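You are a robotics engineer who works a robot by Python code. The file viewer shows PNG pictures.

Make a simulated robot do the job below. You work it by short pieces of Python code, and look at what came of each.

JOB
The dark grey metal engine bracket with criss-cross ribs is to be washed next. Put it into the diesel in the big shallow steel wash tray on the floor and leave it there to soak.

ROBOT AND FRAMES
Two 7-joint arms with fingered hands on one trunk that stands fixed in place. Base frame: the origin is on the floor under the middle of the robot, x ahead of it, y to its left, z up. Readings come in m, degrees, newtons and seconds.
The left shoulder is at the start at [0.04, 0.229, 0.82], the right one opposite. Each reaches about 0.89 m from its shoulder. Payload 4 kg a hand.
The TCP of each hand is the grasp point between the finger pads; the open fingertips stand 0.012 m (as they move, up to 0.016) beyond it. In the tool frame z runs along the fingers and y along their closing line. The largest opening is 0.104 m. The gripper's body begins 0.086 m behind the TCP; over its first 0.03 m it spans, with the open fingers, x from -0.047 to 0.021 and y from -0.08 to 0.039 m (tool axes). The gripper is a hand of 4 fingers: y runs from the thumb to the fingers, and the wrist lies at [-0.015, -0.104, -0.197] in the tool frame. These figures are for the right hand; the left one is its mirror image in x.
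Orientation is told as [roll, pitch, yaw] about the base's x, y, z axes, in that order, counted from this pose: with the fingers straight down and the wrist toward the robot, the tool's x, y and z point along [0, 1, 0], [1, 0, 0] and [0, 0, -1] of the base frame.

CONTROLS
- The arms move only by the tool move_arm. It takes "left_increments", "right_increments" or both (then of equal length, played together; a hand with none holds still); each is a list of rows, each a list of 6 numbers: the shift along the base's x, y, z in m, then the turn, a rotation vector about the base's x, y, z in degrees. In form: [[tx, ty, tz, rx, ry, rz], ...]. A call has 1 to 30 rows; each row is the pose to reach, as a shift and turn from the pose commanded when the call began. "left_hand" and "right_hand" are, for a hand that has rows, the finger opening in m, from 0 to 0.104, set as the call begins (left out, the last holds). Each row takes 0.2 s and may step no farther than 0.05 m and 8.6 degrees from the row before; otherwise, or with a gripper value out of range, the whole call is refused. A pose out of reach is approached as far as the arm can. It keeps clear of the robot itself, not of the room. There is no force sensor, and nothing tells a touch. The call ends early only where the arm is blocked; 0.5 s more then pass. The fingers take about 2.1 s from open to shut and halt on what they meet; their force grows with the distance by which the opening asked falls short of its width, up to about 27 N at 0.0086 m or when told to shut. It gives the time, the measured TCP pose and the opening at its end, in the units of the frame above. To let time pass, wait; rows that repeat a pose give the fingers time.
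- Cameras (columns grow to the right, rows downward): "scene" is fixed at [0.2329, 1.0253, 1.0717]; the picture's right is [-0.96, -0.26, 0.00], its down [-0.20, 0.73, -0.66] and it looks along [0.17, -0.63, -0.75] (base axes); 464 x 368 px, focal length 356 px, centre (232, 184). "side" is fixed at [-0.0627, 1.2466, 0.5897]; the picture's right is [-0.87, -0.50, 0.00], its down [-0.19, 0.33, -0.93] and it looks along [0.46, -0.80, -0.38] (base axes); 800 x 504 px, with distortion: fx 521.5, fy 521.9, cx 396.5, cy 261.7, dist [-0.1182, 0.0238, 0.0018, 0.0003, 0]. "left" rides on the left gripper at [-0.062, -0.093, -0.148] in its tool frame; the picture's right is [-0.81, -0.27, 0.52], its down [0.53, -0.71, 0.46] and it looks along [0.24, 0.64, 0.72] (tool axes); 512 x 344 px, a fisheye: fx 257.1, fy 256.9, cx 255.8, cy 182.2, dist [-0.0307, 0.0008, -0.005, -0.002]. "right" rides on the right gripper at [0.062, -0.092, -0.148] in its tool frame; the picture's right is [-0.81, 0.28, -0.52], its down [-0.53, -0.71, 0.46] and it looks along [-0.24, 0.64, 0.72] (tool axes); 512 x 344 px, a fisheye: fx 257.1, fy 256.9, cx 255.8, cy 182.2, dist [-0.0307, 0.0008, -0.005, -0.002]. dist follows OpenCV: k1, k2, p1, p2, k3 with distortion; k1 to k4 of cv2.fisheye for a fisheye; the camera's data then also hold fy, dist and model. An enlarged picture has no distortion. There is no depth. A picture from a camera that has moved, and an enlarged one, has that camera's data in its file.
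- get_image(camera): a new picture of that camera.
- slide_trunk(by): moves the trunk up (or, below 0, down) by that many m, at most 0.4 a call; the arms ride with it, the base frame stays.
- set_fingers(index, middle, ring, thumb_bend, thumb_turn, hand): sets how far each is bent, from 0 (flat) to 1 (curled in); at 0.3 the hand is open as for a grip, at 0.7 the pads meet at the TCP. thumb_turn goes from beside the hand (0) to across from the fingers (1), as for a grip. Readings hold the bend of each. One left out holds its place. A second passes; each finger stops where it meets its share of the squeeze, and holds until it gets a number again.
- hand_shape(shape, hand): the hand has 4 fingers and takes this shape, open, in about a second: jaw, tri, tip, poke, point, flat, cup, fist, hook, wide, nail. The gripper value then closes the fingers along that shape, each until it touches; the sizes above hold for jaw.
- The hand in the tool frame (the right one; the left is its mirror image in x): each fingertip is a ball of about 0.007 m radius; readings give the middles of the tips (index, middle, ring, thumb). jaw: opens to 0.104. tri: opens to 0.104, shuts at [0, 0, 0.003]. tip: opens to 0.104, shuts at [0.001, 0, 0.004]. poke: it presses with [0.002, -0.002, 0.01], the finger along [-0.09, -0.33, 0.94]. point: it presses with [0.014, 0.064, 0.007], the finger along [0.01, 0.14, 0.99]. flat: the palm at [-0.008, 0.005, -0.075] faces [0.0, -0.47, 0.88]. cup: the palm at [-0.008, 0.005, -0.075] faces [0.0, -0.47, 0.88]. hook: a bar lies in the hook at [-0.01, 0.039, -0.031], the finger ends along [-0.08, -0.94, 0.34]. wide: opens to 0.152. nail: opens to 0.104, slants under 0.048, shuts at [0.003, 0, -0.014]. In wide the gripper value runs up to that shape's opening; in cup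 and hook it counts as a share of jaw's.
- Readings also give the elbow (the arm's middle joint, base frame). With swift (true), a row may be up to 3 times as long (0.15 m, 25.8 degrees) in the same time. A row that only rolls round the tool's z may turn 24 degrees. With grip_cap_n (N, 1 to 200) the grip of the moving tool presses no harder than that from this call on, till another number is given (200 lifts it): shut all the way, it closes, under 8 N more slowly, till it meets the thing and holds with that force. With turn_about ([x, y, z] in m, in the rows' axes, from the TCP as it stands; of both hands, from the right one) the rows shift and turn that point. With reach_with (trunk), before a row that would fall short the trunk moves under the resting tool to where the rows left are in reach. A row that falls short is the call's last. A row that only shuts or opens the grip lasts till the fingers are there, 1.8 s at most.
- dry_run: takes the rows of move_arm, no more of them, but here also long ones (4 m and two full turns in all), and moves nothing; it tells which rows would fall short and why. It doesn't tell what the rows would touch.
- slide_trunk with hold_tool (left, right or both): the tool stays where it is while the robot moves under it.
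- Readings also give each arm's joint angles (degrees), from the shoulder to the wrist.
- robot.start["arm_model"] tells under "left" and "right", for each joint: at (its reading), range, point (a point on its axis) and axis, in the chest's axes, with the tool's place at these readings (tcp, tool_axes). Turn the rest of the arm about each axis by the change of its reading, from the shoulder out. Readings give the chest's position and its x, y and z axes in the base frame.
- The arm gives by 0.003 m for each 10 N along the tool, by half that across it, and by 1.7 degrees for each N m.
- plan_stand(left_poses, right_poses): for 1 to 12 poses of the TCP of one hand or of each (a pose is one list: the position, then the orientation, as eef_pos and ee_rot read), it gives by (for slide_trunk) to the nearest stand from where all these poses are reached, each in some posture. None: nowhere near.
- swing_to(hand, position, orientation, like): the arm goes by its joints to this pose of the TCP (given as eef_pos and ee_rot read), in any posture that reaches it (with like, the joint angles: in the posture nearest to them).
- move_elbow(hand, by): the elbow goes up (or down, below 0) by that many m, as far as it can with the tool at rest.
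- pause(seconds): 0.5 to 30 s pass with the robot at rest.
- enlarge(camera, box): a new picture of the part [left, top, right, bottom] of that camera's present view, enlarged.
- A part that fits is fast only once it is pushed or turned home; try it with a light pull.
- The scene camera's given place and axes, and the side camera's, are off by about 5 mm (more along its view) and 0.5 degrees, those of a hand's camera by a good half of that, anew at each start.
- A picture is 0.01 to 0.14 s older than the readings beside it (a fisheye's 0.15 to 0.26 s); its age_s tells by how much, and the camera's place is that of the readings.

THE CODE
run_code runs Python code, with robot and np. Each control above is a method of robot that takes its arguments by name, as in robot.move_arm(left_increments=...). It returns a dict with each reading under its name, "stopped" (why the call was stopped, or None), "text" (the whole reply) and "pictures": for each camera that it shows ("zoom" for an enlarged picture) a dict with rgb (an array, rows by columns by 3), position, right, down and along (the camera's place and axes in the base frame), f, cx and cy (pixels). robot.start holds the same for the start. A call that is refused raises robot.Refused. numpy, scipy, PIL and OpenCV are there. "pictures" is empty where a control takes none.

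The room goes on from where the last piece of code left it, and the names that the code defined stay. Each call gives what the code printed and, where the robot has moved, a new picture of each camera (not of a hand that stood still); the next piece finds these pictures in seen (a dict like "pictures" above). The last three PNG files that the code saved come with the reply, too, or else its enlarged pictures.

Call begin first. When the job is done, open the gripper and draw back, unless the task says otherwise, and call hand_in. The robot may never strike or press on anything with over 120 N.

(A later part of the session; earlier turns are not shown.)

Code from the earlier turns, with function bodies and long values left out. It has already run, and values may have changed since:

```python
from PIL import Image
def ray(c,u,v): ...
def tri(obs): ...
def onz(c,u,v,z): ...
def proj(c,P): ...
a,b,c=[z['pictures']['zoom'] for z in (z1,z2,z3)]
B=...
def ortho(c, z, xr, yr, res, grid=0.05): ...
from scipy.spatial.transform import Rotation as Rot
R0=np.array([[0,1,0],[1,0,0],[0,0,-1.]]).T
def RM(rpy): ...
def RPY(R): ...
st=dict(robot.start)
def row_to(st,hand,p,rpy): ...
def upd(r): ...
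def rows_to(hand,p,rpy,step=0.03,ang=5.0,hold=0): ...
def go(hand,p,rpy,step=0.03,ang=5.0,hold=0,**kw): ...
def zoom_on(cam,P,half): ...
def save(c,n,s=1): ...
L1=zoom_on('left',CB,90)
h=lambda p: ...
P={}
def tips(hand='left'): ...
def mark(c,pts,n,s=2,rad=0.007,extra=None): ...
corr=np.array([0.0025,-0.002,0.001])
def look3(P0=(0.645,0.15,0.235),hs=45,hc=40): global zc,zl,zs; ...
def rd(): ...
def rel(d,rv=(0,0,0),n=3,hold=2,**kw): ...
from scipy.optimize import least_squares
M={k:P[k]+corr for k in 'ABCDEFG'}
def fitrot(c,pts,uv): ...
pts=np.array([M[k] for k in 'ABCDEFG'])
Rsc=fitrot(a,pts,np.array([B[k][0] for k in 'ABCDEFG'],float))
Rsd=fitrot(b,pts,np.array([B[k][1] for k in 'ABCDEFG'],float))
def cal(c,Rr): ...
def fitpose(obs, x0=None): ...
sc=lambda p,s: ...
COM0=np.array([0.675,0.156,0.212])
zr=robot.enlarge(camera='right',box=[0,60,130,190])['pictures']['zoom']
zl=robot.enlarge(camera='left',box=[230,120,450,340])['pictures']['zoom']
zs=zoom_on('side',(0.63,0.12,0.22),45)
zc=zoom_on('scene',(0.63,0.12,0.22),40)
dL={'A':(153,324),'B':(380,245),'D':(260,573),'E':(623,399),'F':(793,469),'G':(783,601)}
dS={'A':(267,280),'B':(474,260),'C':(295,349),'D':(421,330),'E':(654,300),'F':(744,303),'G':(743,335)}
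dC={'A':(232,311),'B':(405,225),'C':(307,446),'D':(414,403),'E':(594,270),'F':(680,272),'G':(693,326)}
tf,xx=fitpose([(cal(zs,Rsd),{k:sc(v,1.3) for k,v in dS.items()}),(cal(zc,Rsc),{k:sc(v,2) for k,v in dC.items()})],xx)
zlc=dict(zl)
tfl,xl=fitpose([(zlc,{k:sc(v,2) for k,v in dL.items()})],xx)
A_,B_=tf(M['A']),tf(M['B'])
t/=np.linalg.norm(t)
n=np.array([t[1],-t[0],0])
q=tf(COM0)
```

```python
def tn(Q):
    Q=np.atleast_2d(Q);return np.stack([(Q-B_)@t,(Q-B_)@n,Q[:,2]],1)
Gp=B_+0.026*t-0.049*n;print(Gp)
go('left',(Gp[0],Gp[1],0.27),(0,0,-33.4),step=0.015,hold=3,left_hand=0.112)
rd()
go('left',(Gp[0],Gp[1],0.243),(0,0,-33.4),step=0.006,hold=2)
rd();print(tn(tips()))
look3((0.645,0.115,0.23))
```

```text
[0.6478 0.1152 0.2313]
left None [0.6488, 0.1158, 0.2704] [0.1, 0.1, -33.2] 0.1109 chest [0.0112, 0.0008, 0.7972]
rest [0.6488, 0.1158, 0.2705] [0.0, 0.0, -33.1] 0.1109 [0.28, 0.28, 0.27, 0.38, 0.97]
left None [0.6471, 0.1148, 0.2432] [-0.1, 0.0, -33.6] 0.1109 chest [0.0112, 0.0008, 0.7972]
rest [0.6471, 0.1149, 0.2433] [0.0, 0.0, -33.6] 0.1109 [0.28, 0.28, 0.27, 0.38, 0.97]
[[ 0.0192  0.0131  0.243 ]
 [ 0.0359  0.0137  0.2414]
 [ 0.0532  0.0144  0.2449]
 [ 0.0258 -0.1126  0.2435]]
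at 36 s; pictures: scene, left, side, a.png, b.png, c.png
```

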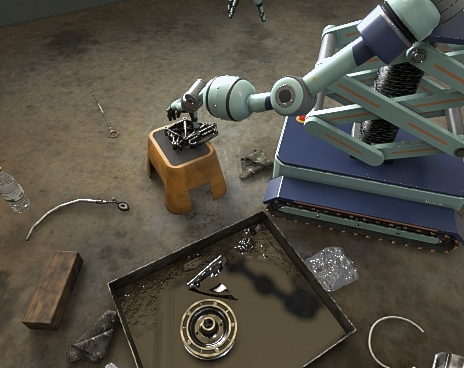

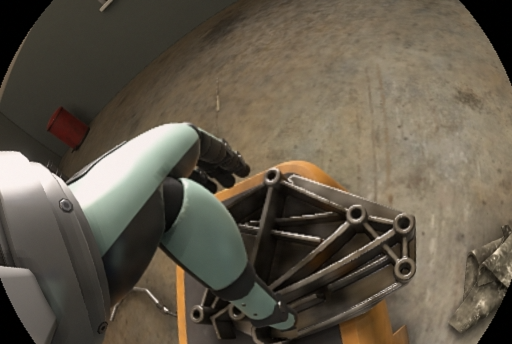

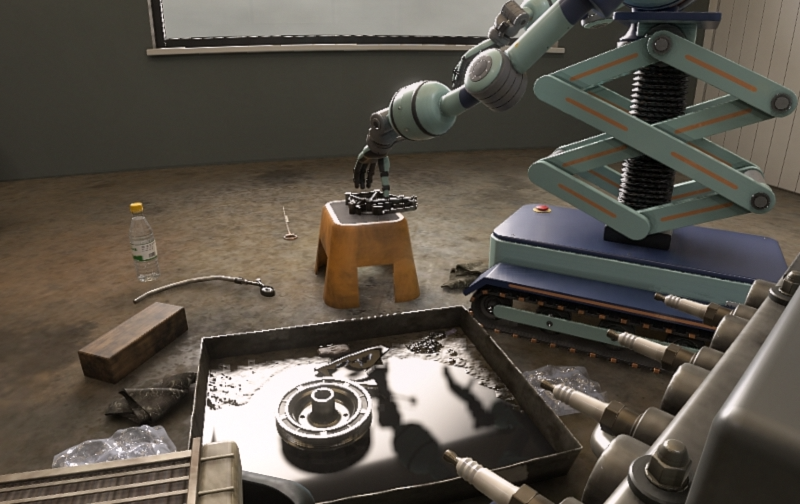

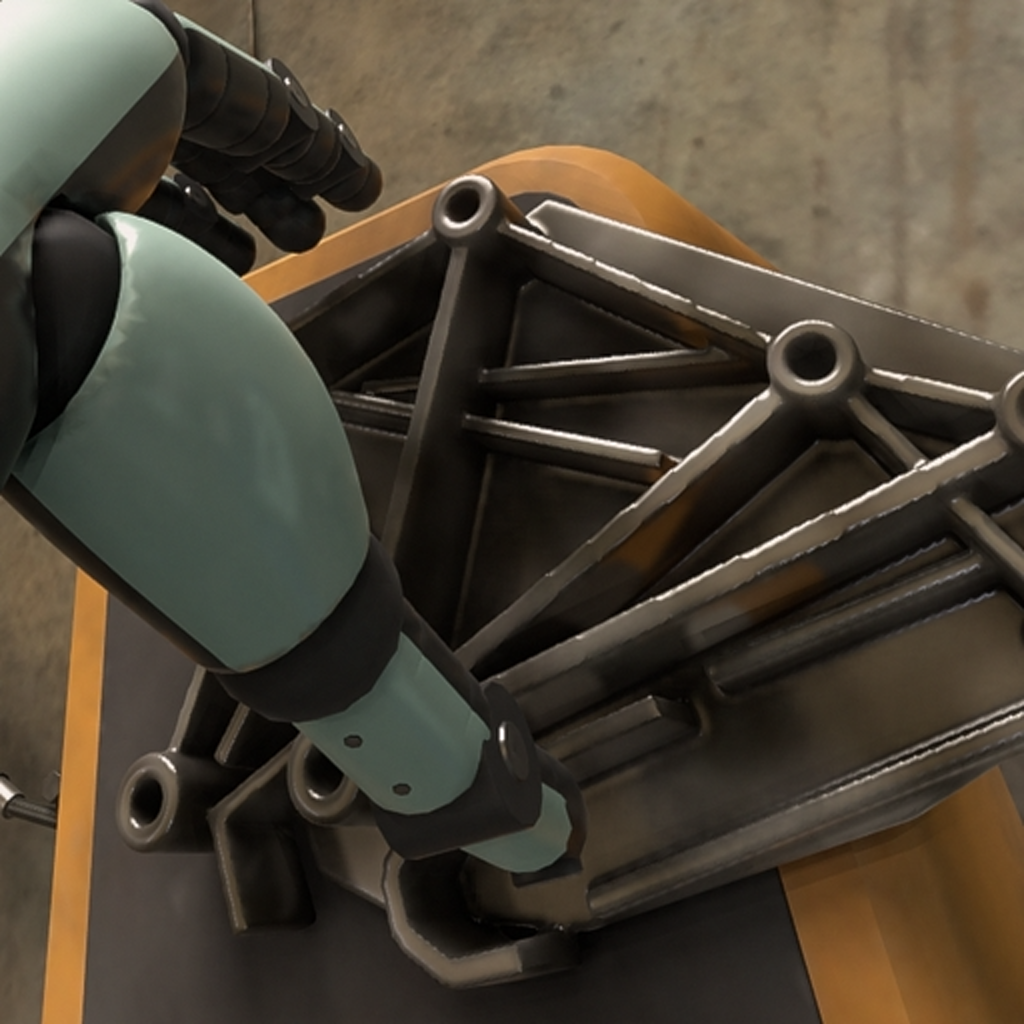

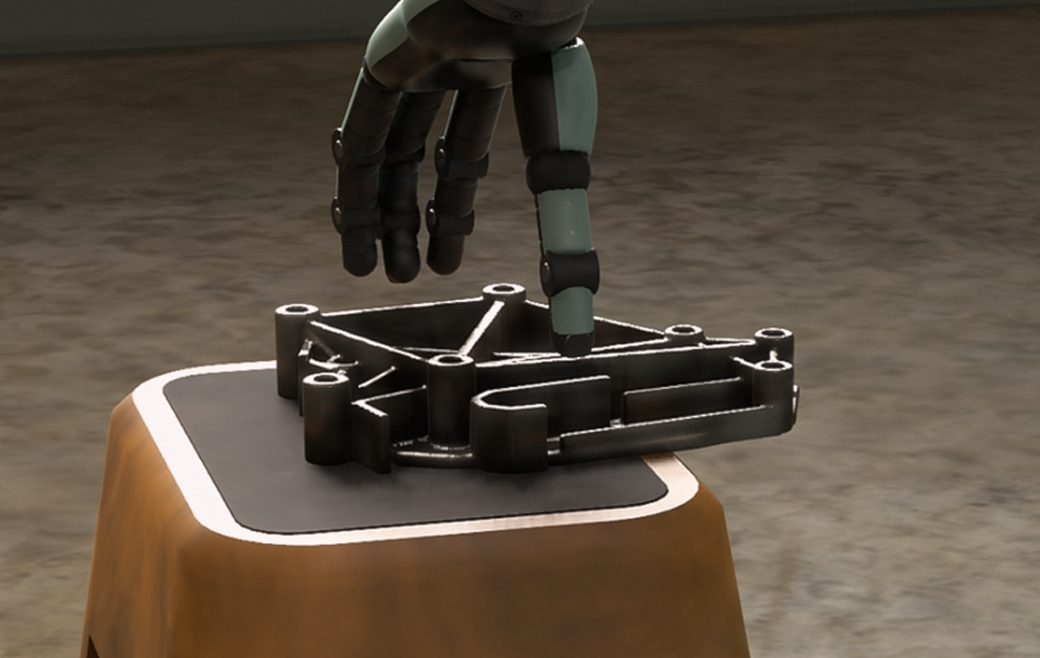

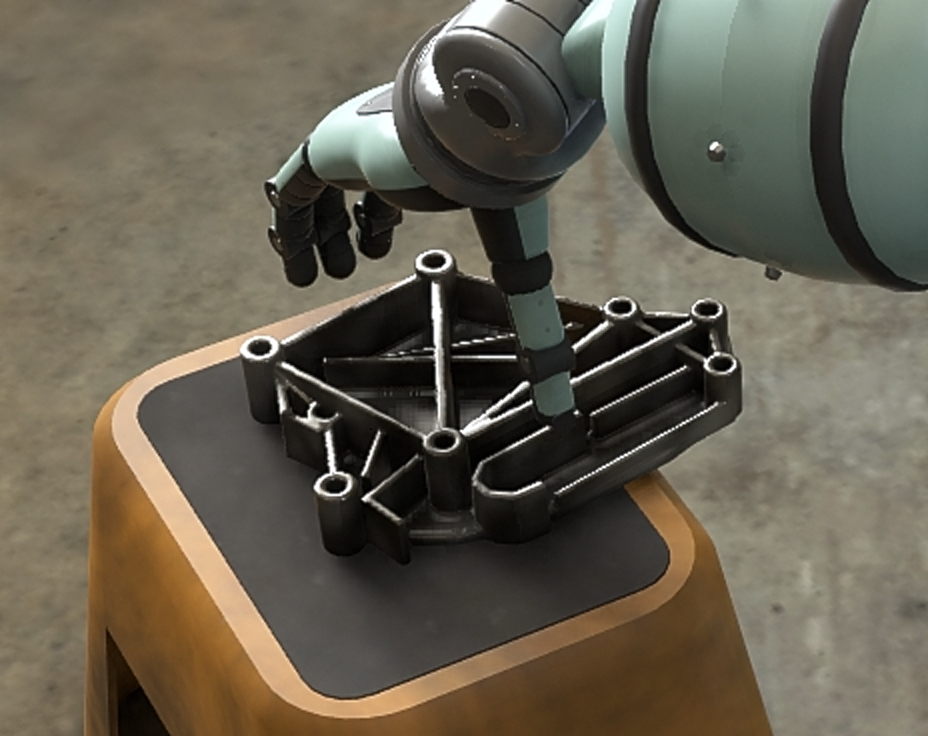

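```python
rel((0,0,-0.021),n=7,hold=2)
print(tn(tips()))
rel((0,0,-0.007),n=4,hold=2)
rd();print(tn(tips()));print(st['left_fingertips'])
look3((0.645,0.115,0.23))
```

```text
None [0.646, 0.1152, 0.2218] [-0.2, -0.1, -33.6] 0.1109 [0.28, 0.28, 0.27, 0.38, 0.97]
[[ 0.0188  0.012   0.2216]
 [ 0.0355  0.0126  0.22  ]
 [ 0.0528  0.0133  0.2234]
 [ 0.0254 -0.1137  0.2219]]
None [0.6466, 0.1148, 0.2157] [-0.1, 0.4, -33.7] 0.1116 [0.28, 0.28, 0.27, 0.38, 0.97]
rest [0.6466, 0.1147, 0.2157] [-0.1, 0.4, -33.7] 0.1113 [0.28, 0.28, 0.27, 0.38, 0.97]
[[ 0.0186  0.0127  0.215 ]
 [ 0.0353  0.0134  0.2133]
 [ 0.0526  0.0141  0.2168]
 [ 0.0251 -0.1147  0.2173]]
[[-0.006, 0.0625, 0.0003], [0.0107, 0.0631, 0.0019], [0.028, 0.0637, -0.0016], [-0.0002, -0.065, -0.0011]]
at 40 s; pictures: scene, left, side, a.png, b.png, c.png
```

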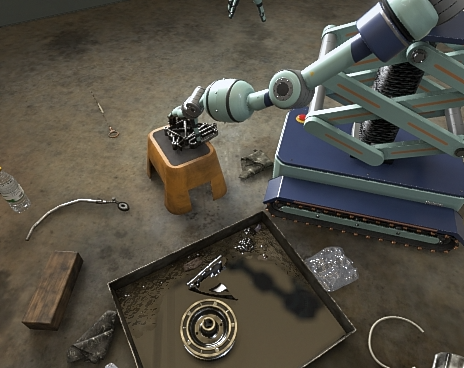

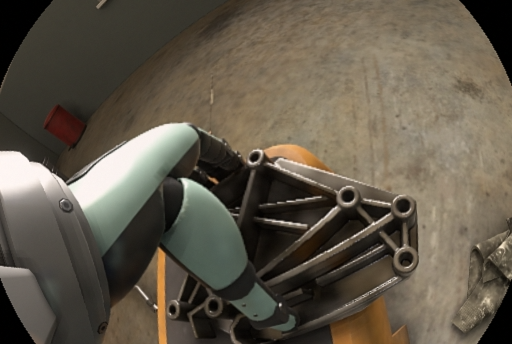

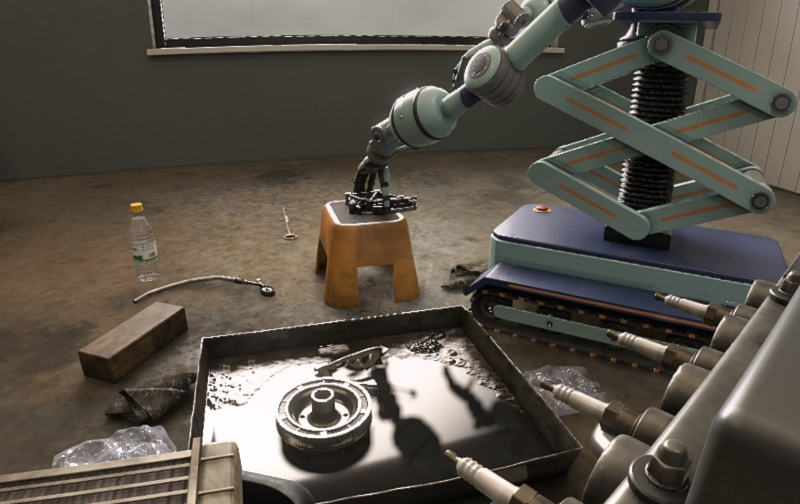

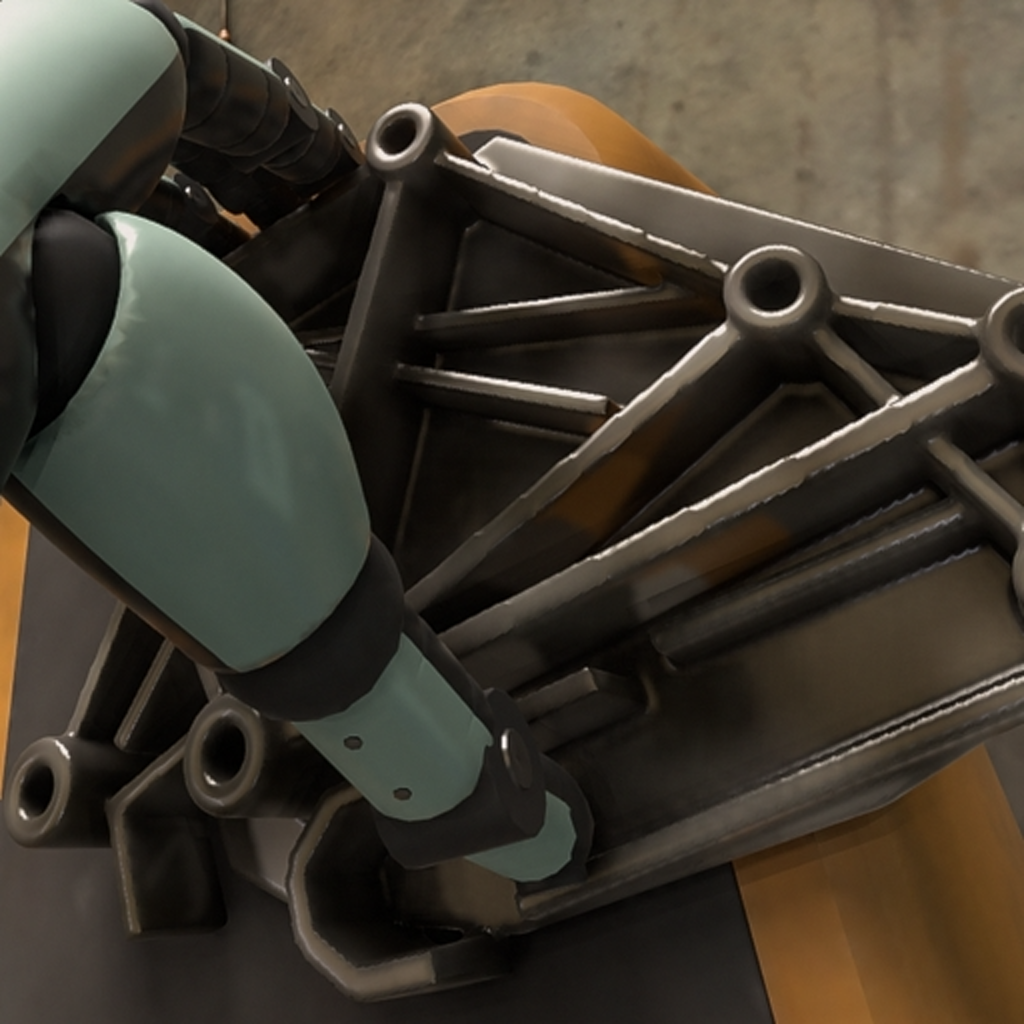

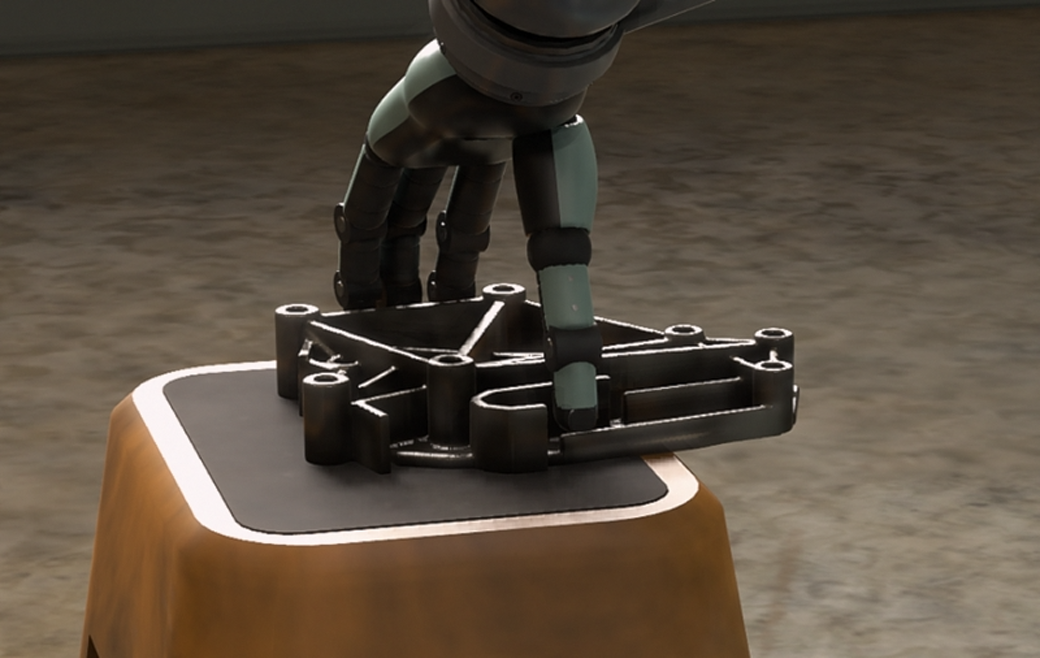

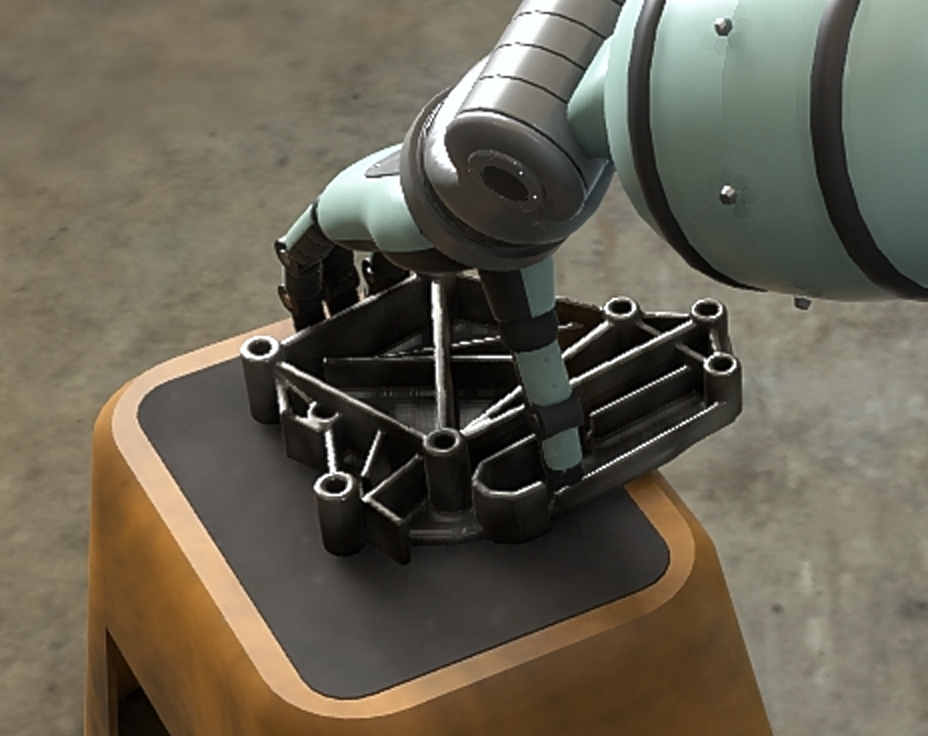

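```python
rel(list(0.001*n[:2])+[0.0005],n=1,hold=4,left_hand=0.104)
rd();print(tn(tips()))
rel((0,0,-0.002),n=2,hold=1)
print(tn(tips()))
rel((0,0,0),n=1,hold=5,left_hand=0.075)
rd();print(tn(tips()));print(st['left_fingertips'])
look3((0.645,0.115,0.23))
```

```text
None [0.6496, 0.1144, 0.2191] [-0.3, -0.6, -33.8] 0.105 [0.28, 0.3, 0.31, 0.33, 0.97]
rest [0.6498, 0.1143, 0.2193] [-0.2, -0.7, -33.8] 0.1056 [0.27, 0.3, 0.31, 0.36, 0.97]
[[ 0.0208  0.014   0.2181]
 [ 0.0371  0.0121  0.2169]
 [ 0.0542  0.0119  0.2205]
 [ 0.0259 -0.1096  0.2184]]
None [0.6502, 0.1137, 0.2192] [-0.2, -0.8, -33.7] 0.1056 [0.27, 0.3, 0.31, 0.35, 0.97]
[[ 0.0206  0.0146  0.2181]
 [ 0.0369  0.0127  0.2169]
 [ 0.054   0.0125  0.2205]
 [ 0.0257 -0.1094  0.219 ]]
None [0.6504, 0.1134, 0.2191] [-0.2, -0.9, -33.6] 0.1055 [0.28, 0.3, 0.31, 0.35, 0.97]
rest [0.6504, 0.1134, 0.2191] [-0.2, -0.9, -33.6] 0.1055 [0.28, 0.3, 0.31, 0.35, 0.97]
[[ 0.0206  0.015   0.2181]
 [ 0.0369  0.0131  0.2169]
 [ 0.054   0.0128  0.2205]
 [ 0.0255 -0.109   0.2188]]
[[-0.0052, 0.0608, 0.002], [0.0111, 0.0588, 0.0031], [0.0282, 0.0585, -0.0006], [-0.0007, -0.0632, -0.0007]]
at 45 s; pictures: scene, left, side, a.png, b.png, c.png
```

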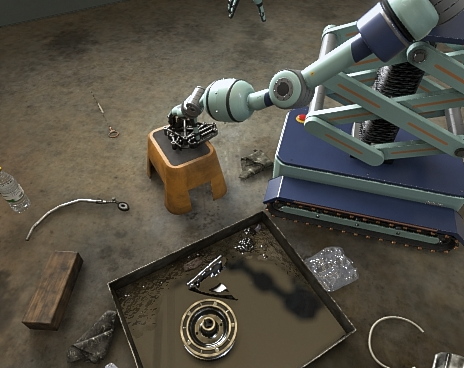

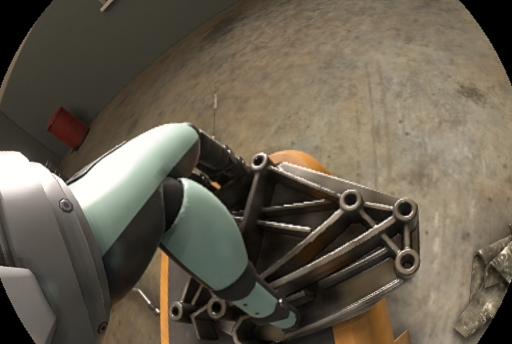

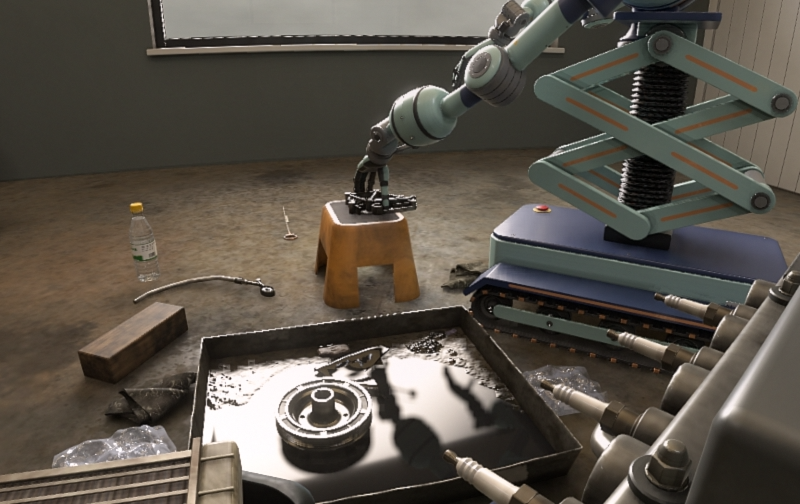

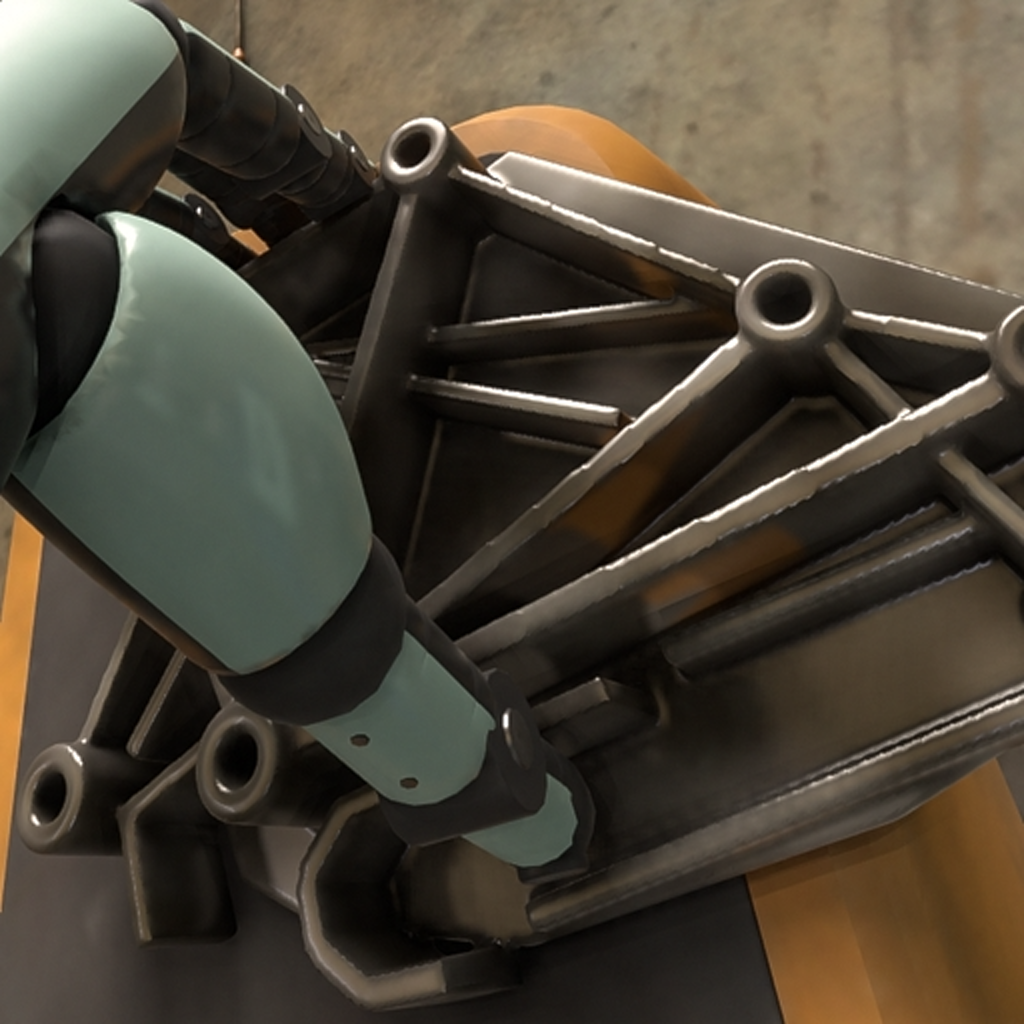

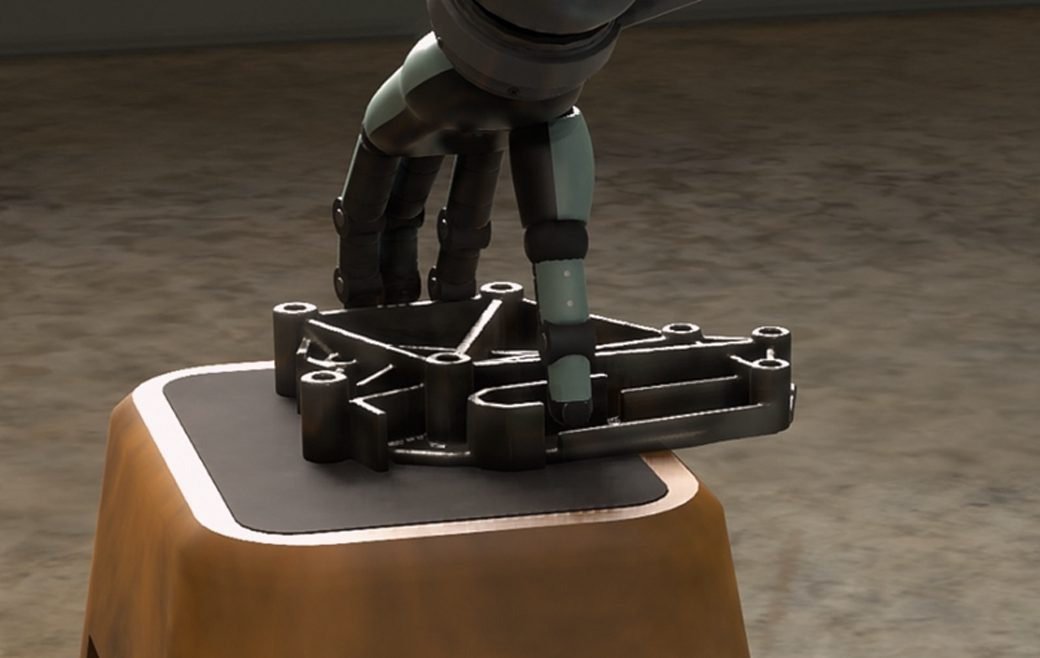

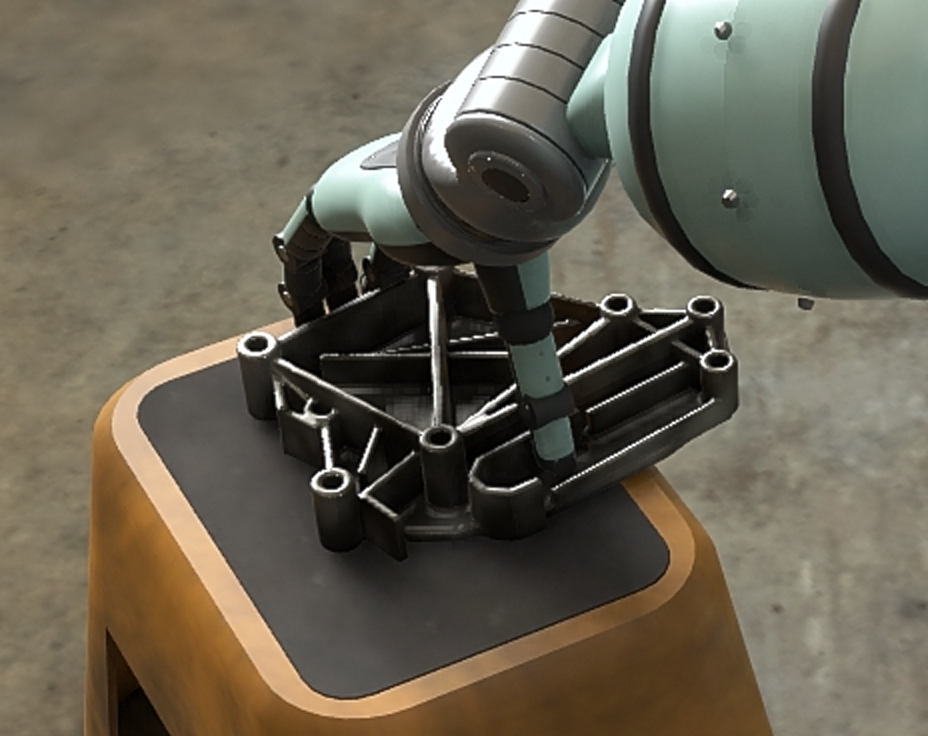

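```python
zl0=zl
grasp_pose=(np.array(st['left_eef_pos']),np.array(st['left_ee_rot']))
for i in range(3):
    rel((0,0,0.005),n=2,hold=1);print(st['left_fingertips'])
    if st['left_finger_gap']<0.098: break
rd()
look3((0.645,0.115,0.23))
```

```text
None [0.6491, 0.1152, 0.2202] [-0.2, -0.6, -33.6] 0.1055 [0.28, 0.3, 0.31, 0.35, 0.97]
[[-0.0052, 0.0608, 0.002], [0.0111, 0.0588, 0.0031], [0.0282, 0.0585, -0.0006], [-0.0001, -0.062, -0.0009]]
None [0.6472, 0.1154, 0.2241] [-0.1, 0.1, -33.6] 0.0972 [0.3, 0.31, 0.31, 0.34, 0.97]
[[-0.0062, 0.0589, 0.0028], [0.0118, 0.0577, 0.0033], [0.0282, 0.0585, -0.0006], [-0.0002, -0.0611, 0.0006]]
rest [0.6481, 0.1146, 0.2252] [0.0, 0.2, -33.7] 0.1022 [0.31, 0.32, 0.32, 0.28, 0.97]
at 48 s; pictures: scene, left, side, a.png, b.png, c.png
```

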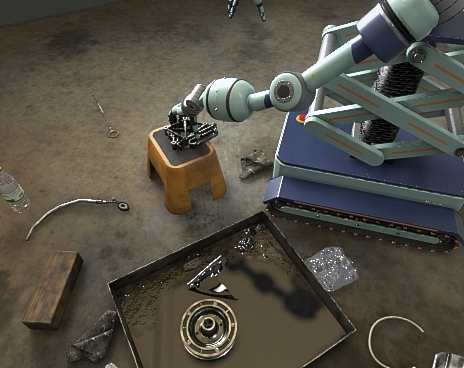

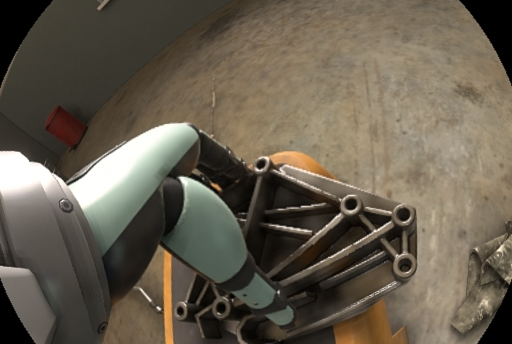

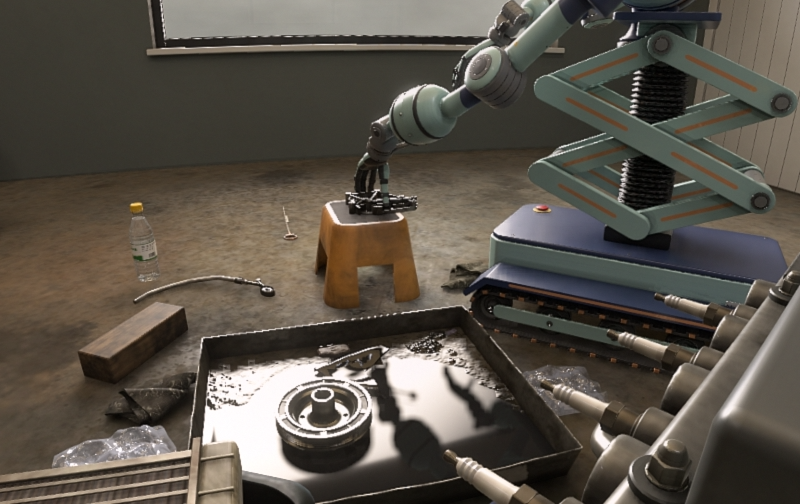

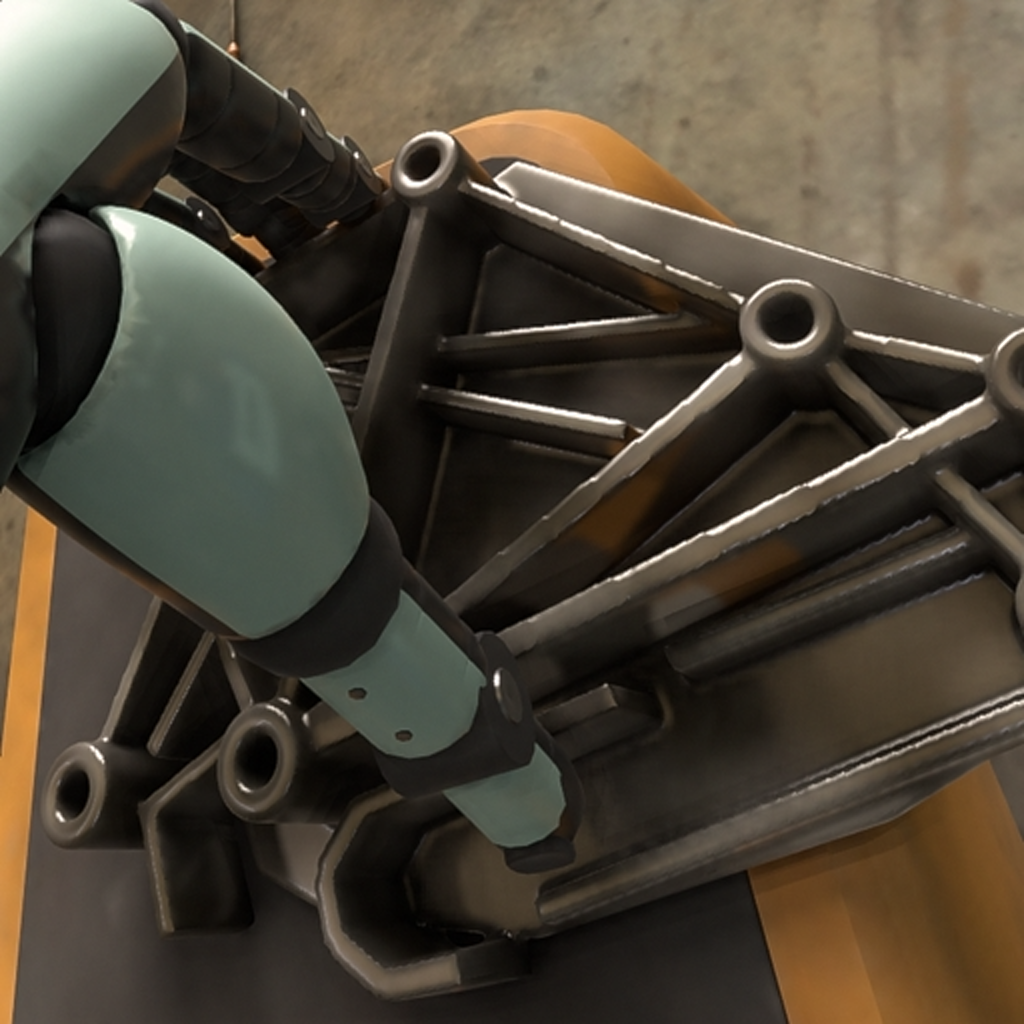

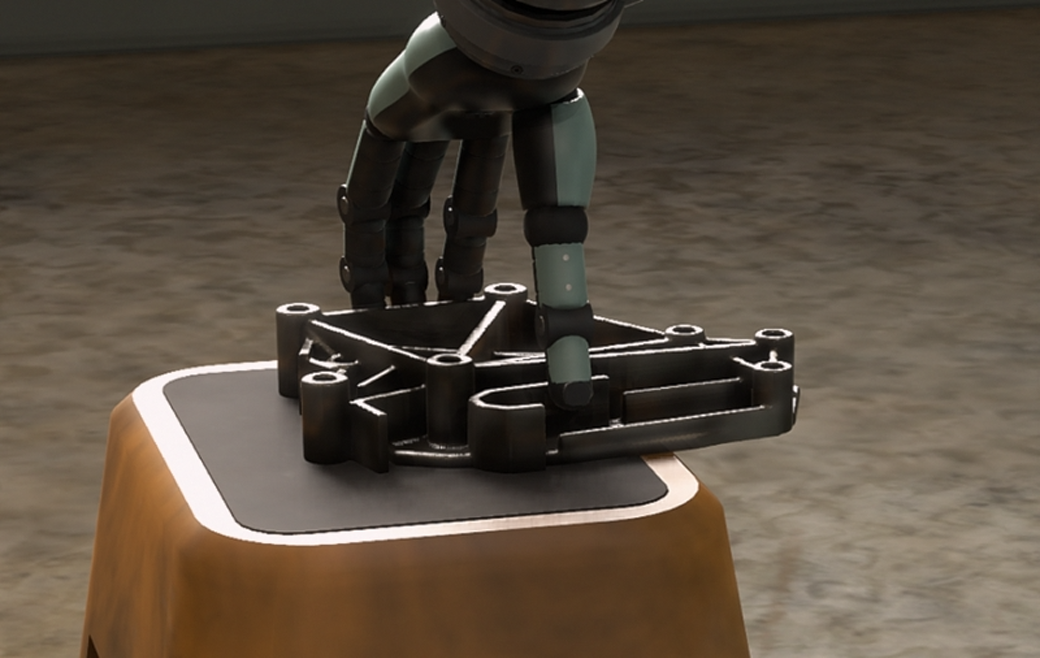

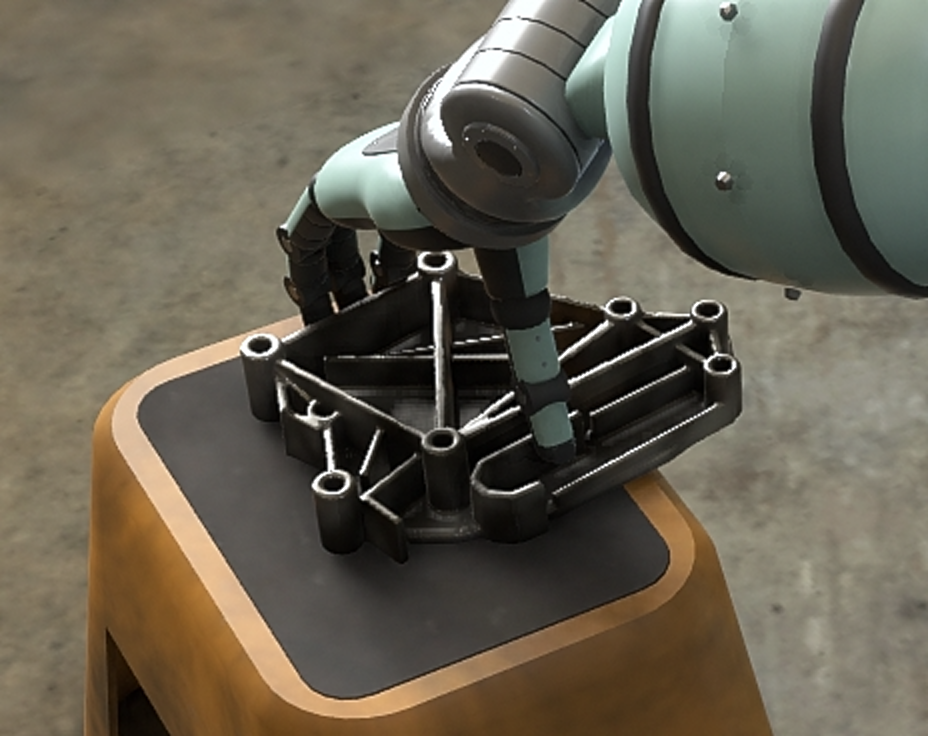

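```python
print(tn(tips()),st['left_fingertips'])
rel((0,0,0.001),n=1,hold=4,left_hand=0.112)
rel((0,0,0.06),n=8,hold=1)
r=upd(robot.hand_shape(shape='tri',hand='left'));print(st['left_fingertips'],st['left_bend'])
go('left',(0.645,0.125,0.29),(0,0,21.5),step=0.02,ang=5,hold=3,left_hand=0.024)
rd();print(st['left_fingertips'])
look3((0.645,0.115,0.26),55,48)
```

```text
[[ 0.0197  0.01    0.2222]
 [ 0.0366  0.0075  0.2213]
 [ 0.0531  0.0077  0.2242]
 [ 0.0266 -0.1104  0.2241]] [[-0.0057, 0.0584, 0.0028], [0.0112, 0.0559, 0.0037], [0.0277, 0.056, 0.0008], [0.0006, -0.062, 0.0013]]
None [0.6481, 0.1159, 0.2239] [-0.1, 0.0, -33.6] 0.1077 [0.28, 0.28, 0.28, 0.36, 0.97]
None [0.6475, 0.1151, 0.2837] [-0.1, 0.0, -33.6] 0.1103 [0.29, 0.28, 0.28, 0.23, 0.97]
[[-0.0077, 0.0591, 0.0036], [0.0089, 0.0589, 0.0039], [0.0251, -0.0071, -0.0521], [0.0005, -0.0601, 0.0016]] [0.3, 0.3, 0.93, 0.29, 0.97]
left None [0.6442, 0.1238, 0.2874] [0.0, 0.0, 21.3] 0.0244 chest [0.0105, -0.0003, 0.7956]
rest [0.6442, 0.1237, 0.2874] [0.0, 0.0, 21.3] 0.0244 [0.61, 0.61, 0.95, 0.61, 1.0]
[[-0.0089, 0.0191, 0.0042], [0.0092, 0.0187, 0.0042], [0.0251, -0.0073, -0.0551], [0.0004, -0.0191, 0.0024]]
at 56 s; pictures: scene, left, side, a.png, b.png, c.png
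```

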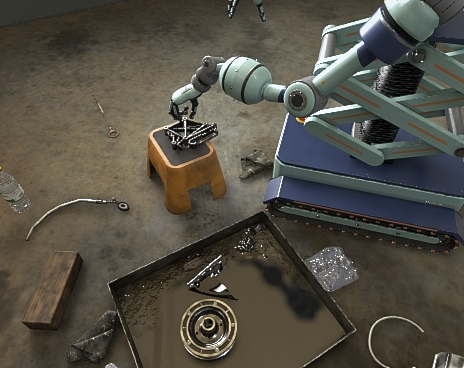

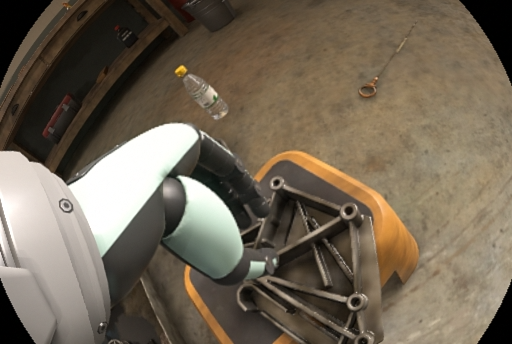

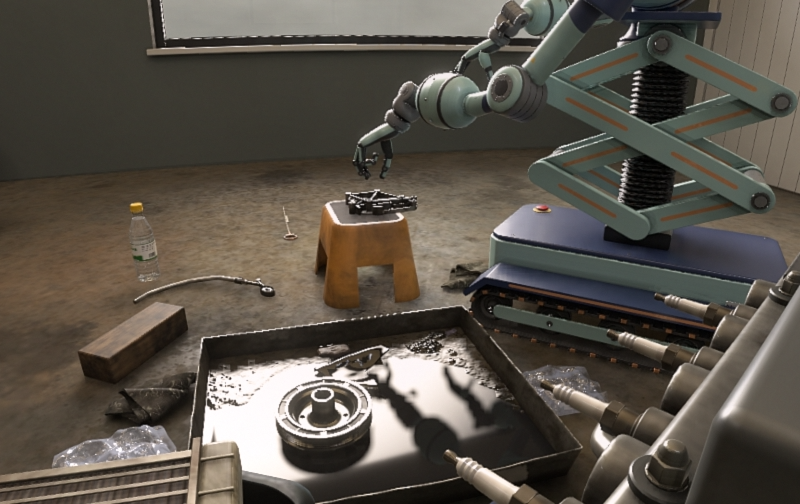

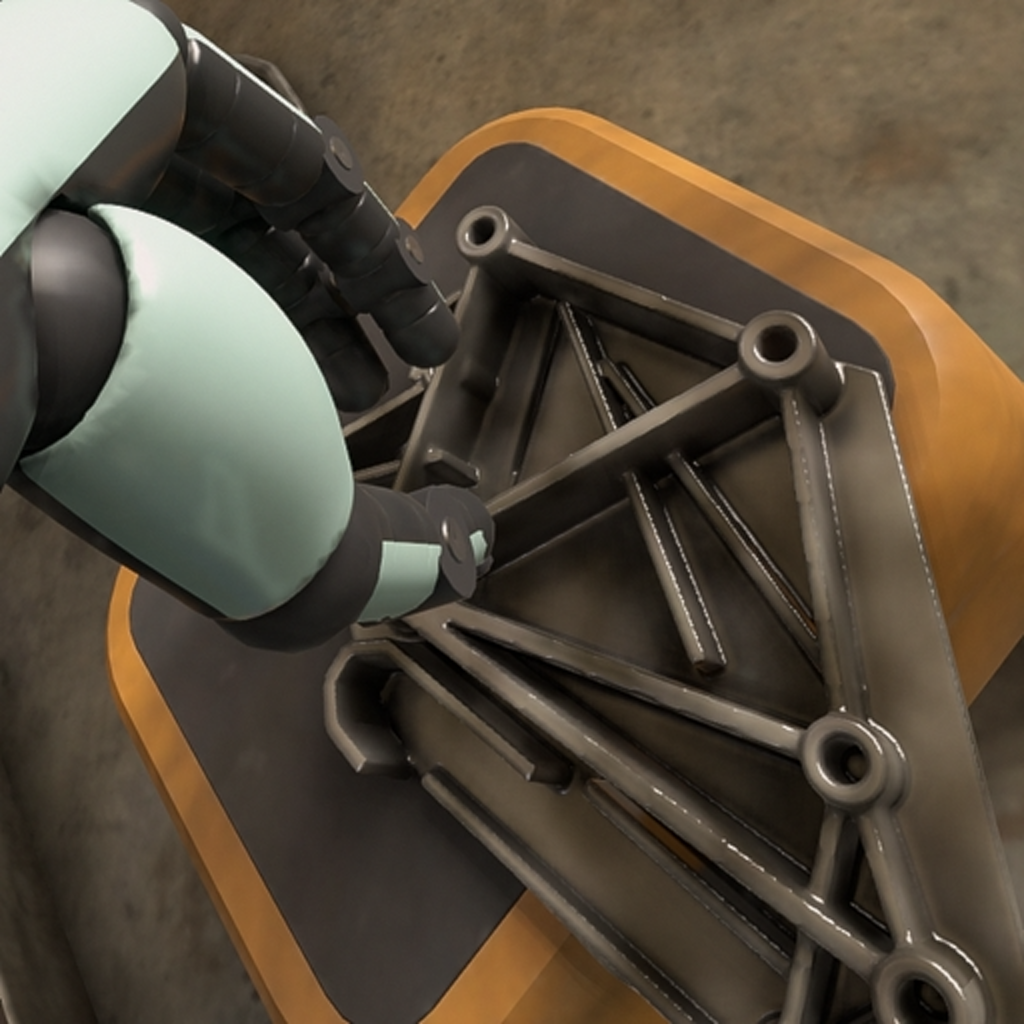

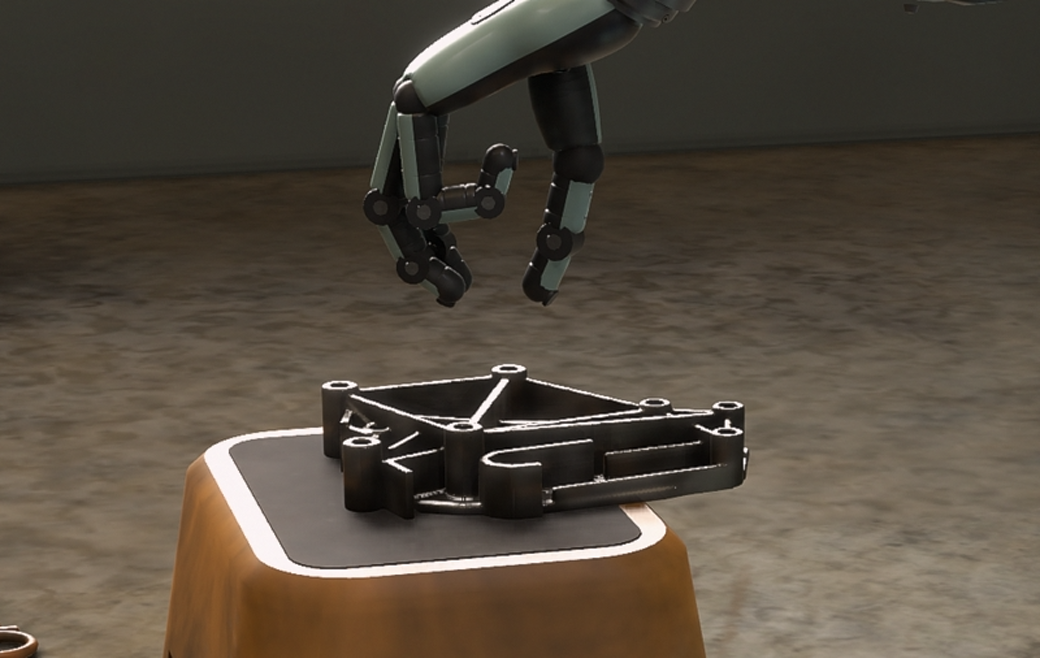

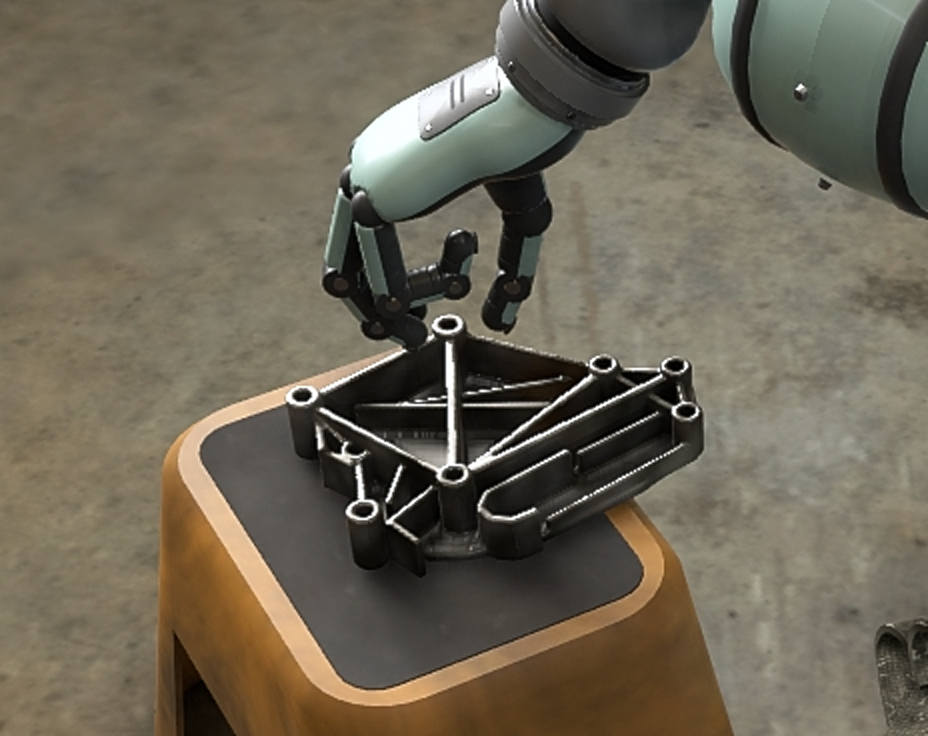

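```python
dL={'A':(483,231),'B':(776,345),'E':(844,761)}
dS={'A':(340,385),'B':(509,369),'C':(361,441),'D':(464,427),'E':(654,402),'F':(728,405),'G':(727,431)}
dC={'A':(302,396),'B':(448,324),'C':(362,509),'D':(453,473),'E':(602,362),'F':(674,364),'G':(685,410)}
def calL(z):
    c=dict(z);c['position']=z['position']+RM(st['left_ee_rot'])@R0.T@corr;return c
tf,xx=fitpose([(cal(zs,Rsd),{k:sc(v,1.3) for k,v in dS.items()}),(cal(zc,Rsc),{k:sc(v,2) for k,v in dC.items()}),(calL(zl),{k:sc(v,2) for k,v in dL.items()})],xx)
B_=tf(M['B']);D_=tf(M['D']);print(B_,D_)
ds=D_-B_;ds[2]=0;ds/=np.linalg.norm(ds);do=np.array([ds[1],-ds[0],0]);print(ds,do,np.degrees(np.arctan2(do[1],do[0])))
def so(Q):
    Q=np.atleast_2d(Q);return np.stack([(Q-B_)@ds,(Q-B_)@do,Q[:,2]],1)
Gp=B_+0.062*ds-0.002*do;print(Gp)
PR=(0,-8,12)
print(robot.dry_run(left_increments=[row_to(st,'left',(Gp[0],Gp[1],0.218),PR)])['text'])
go('left',(Gp[0],Gp[1],0.262),PR,step=0.01,ang=3,hold=3,left_hand=0.019)
go('left',(Gp[0],Gp[1],0.243),PR,step=0.005,hold=2)
rd();print(so(tips()))
look3((0.645,0.115,0.235),40,35)
```

```text
res 1.876346514675049 shift [-0.037  -0.0404 -0.    ] rot [ 0.4159  0.3224 26.526 ]
[0.6738 0.0661 0.2319] [0.6337 0.1692 0.2331]
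[-0.3626  0.932   0.    ] [0.932  0.3626 0.    ] 21.258507721864284
[0.6494 0.1232 0.2319]
every row is in reach
left fingertips at the last pose, as now bent (base frame): [[0.671, 0.12, 0.219], [0.668, 0.137, 0.219], [0.631, 0.146, 0.273], [0.632, 0.12, 0.214]]
left None [0.6499, 0.1245, 0.264] [0.3, -7.9, 12.0] 0.0173 chest [0.0105, -0.0003, 0.7956]
left None [0.6512, 0.1228, 0.2423] [-0.4, -7.9, 12.2] 0.0173 chest [0.0105, -0.0003, 0.7956]
rest [0.6513, 0.1226, 0.2425] [-0.4, -8.0, 12.2] 0.0173 [0.62, 0.63, 0.95, 0.64, 1.0]
[[ 0.0497  0.015   0.2411]
 [ 0.0668  0.017   0.24  ]
 [ 0.0883 -0.0111  0.2959]
 [ 0.0627 -0.0178  0.2368]]
at 60 s; pictures: scene, left, side, a.png, b.png, c.png
```

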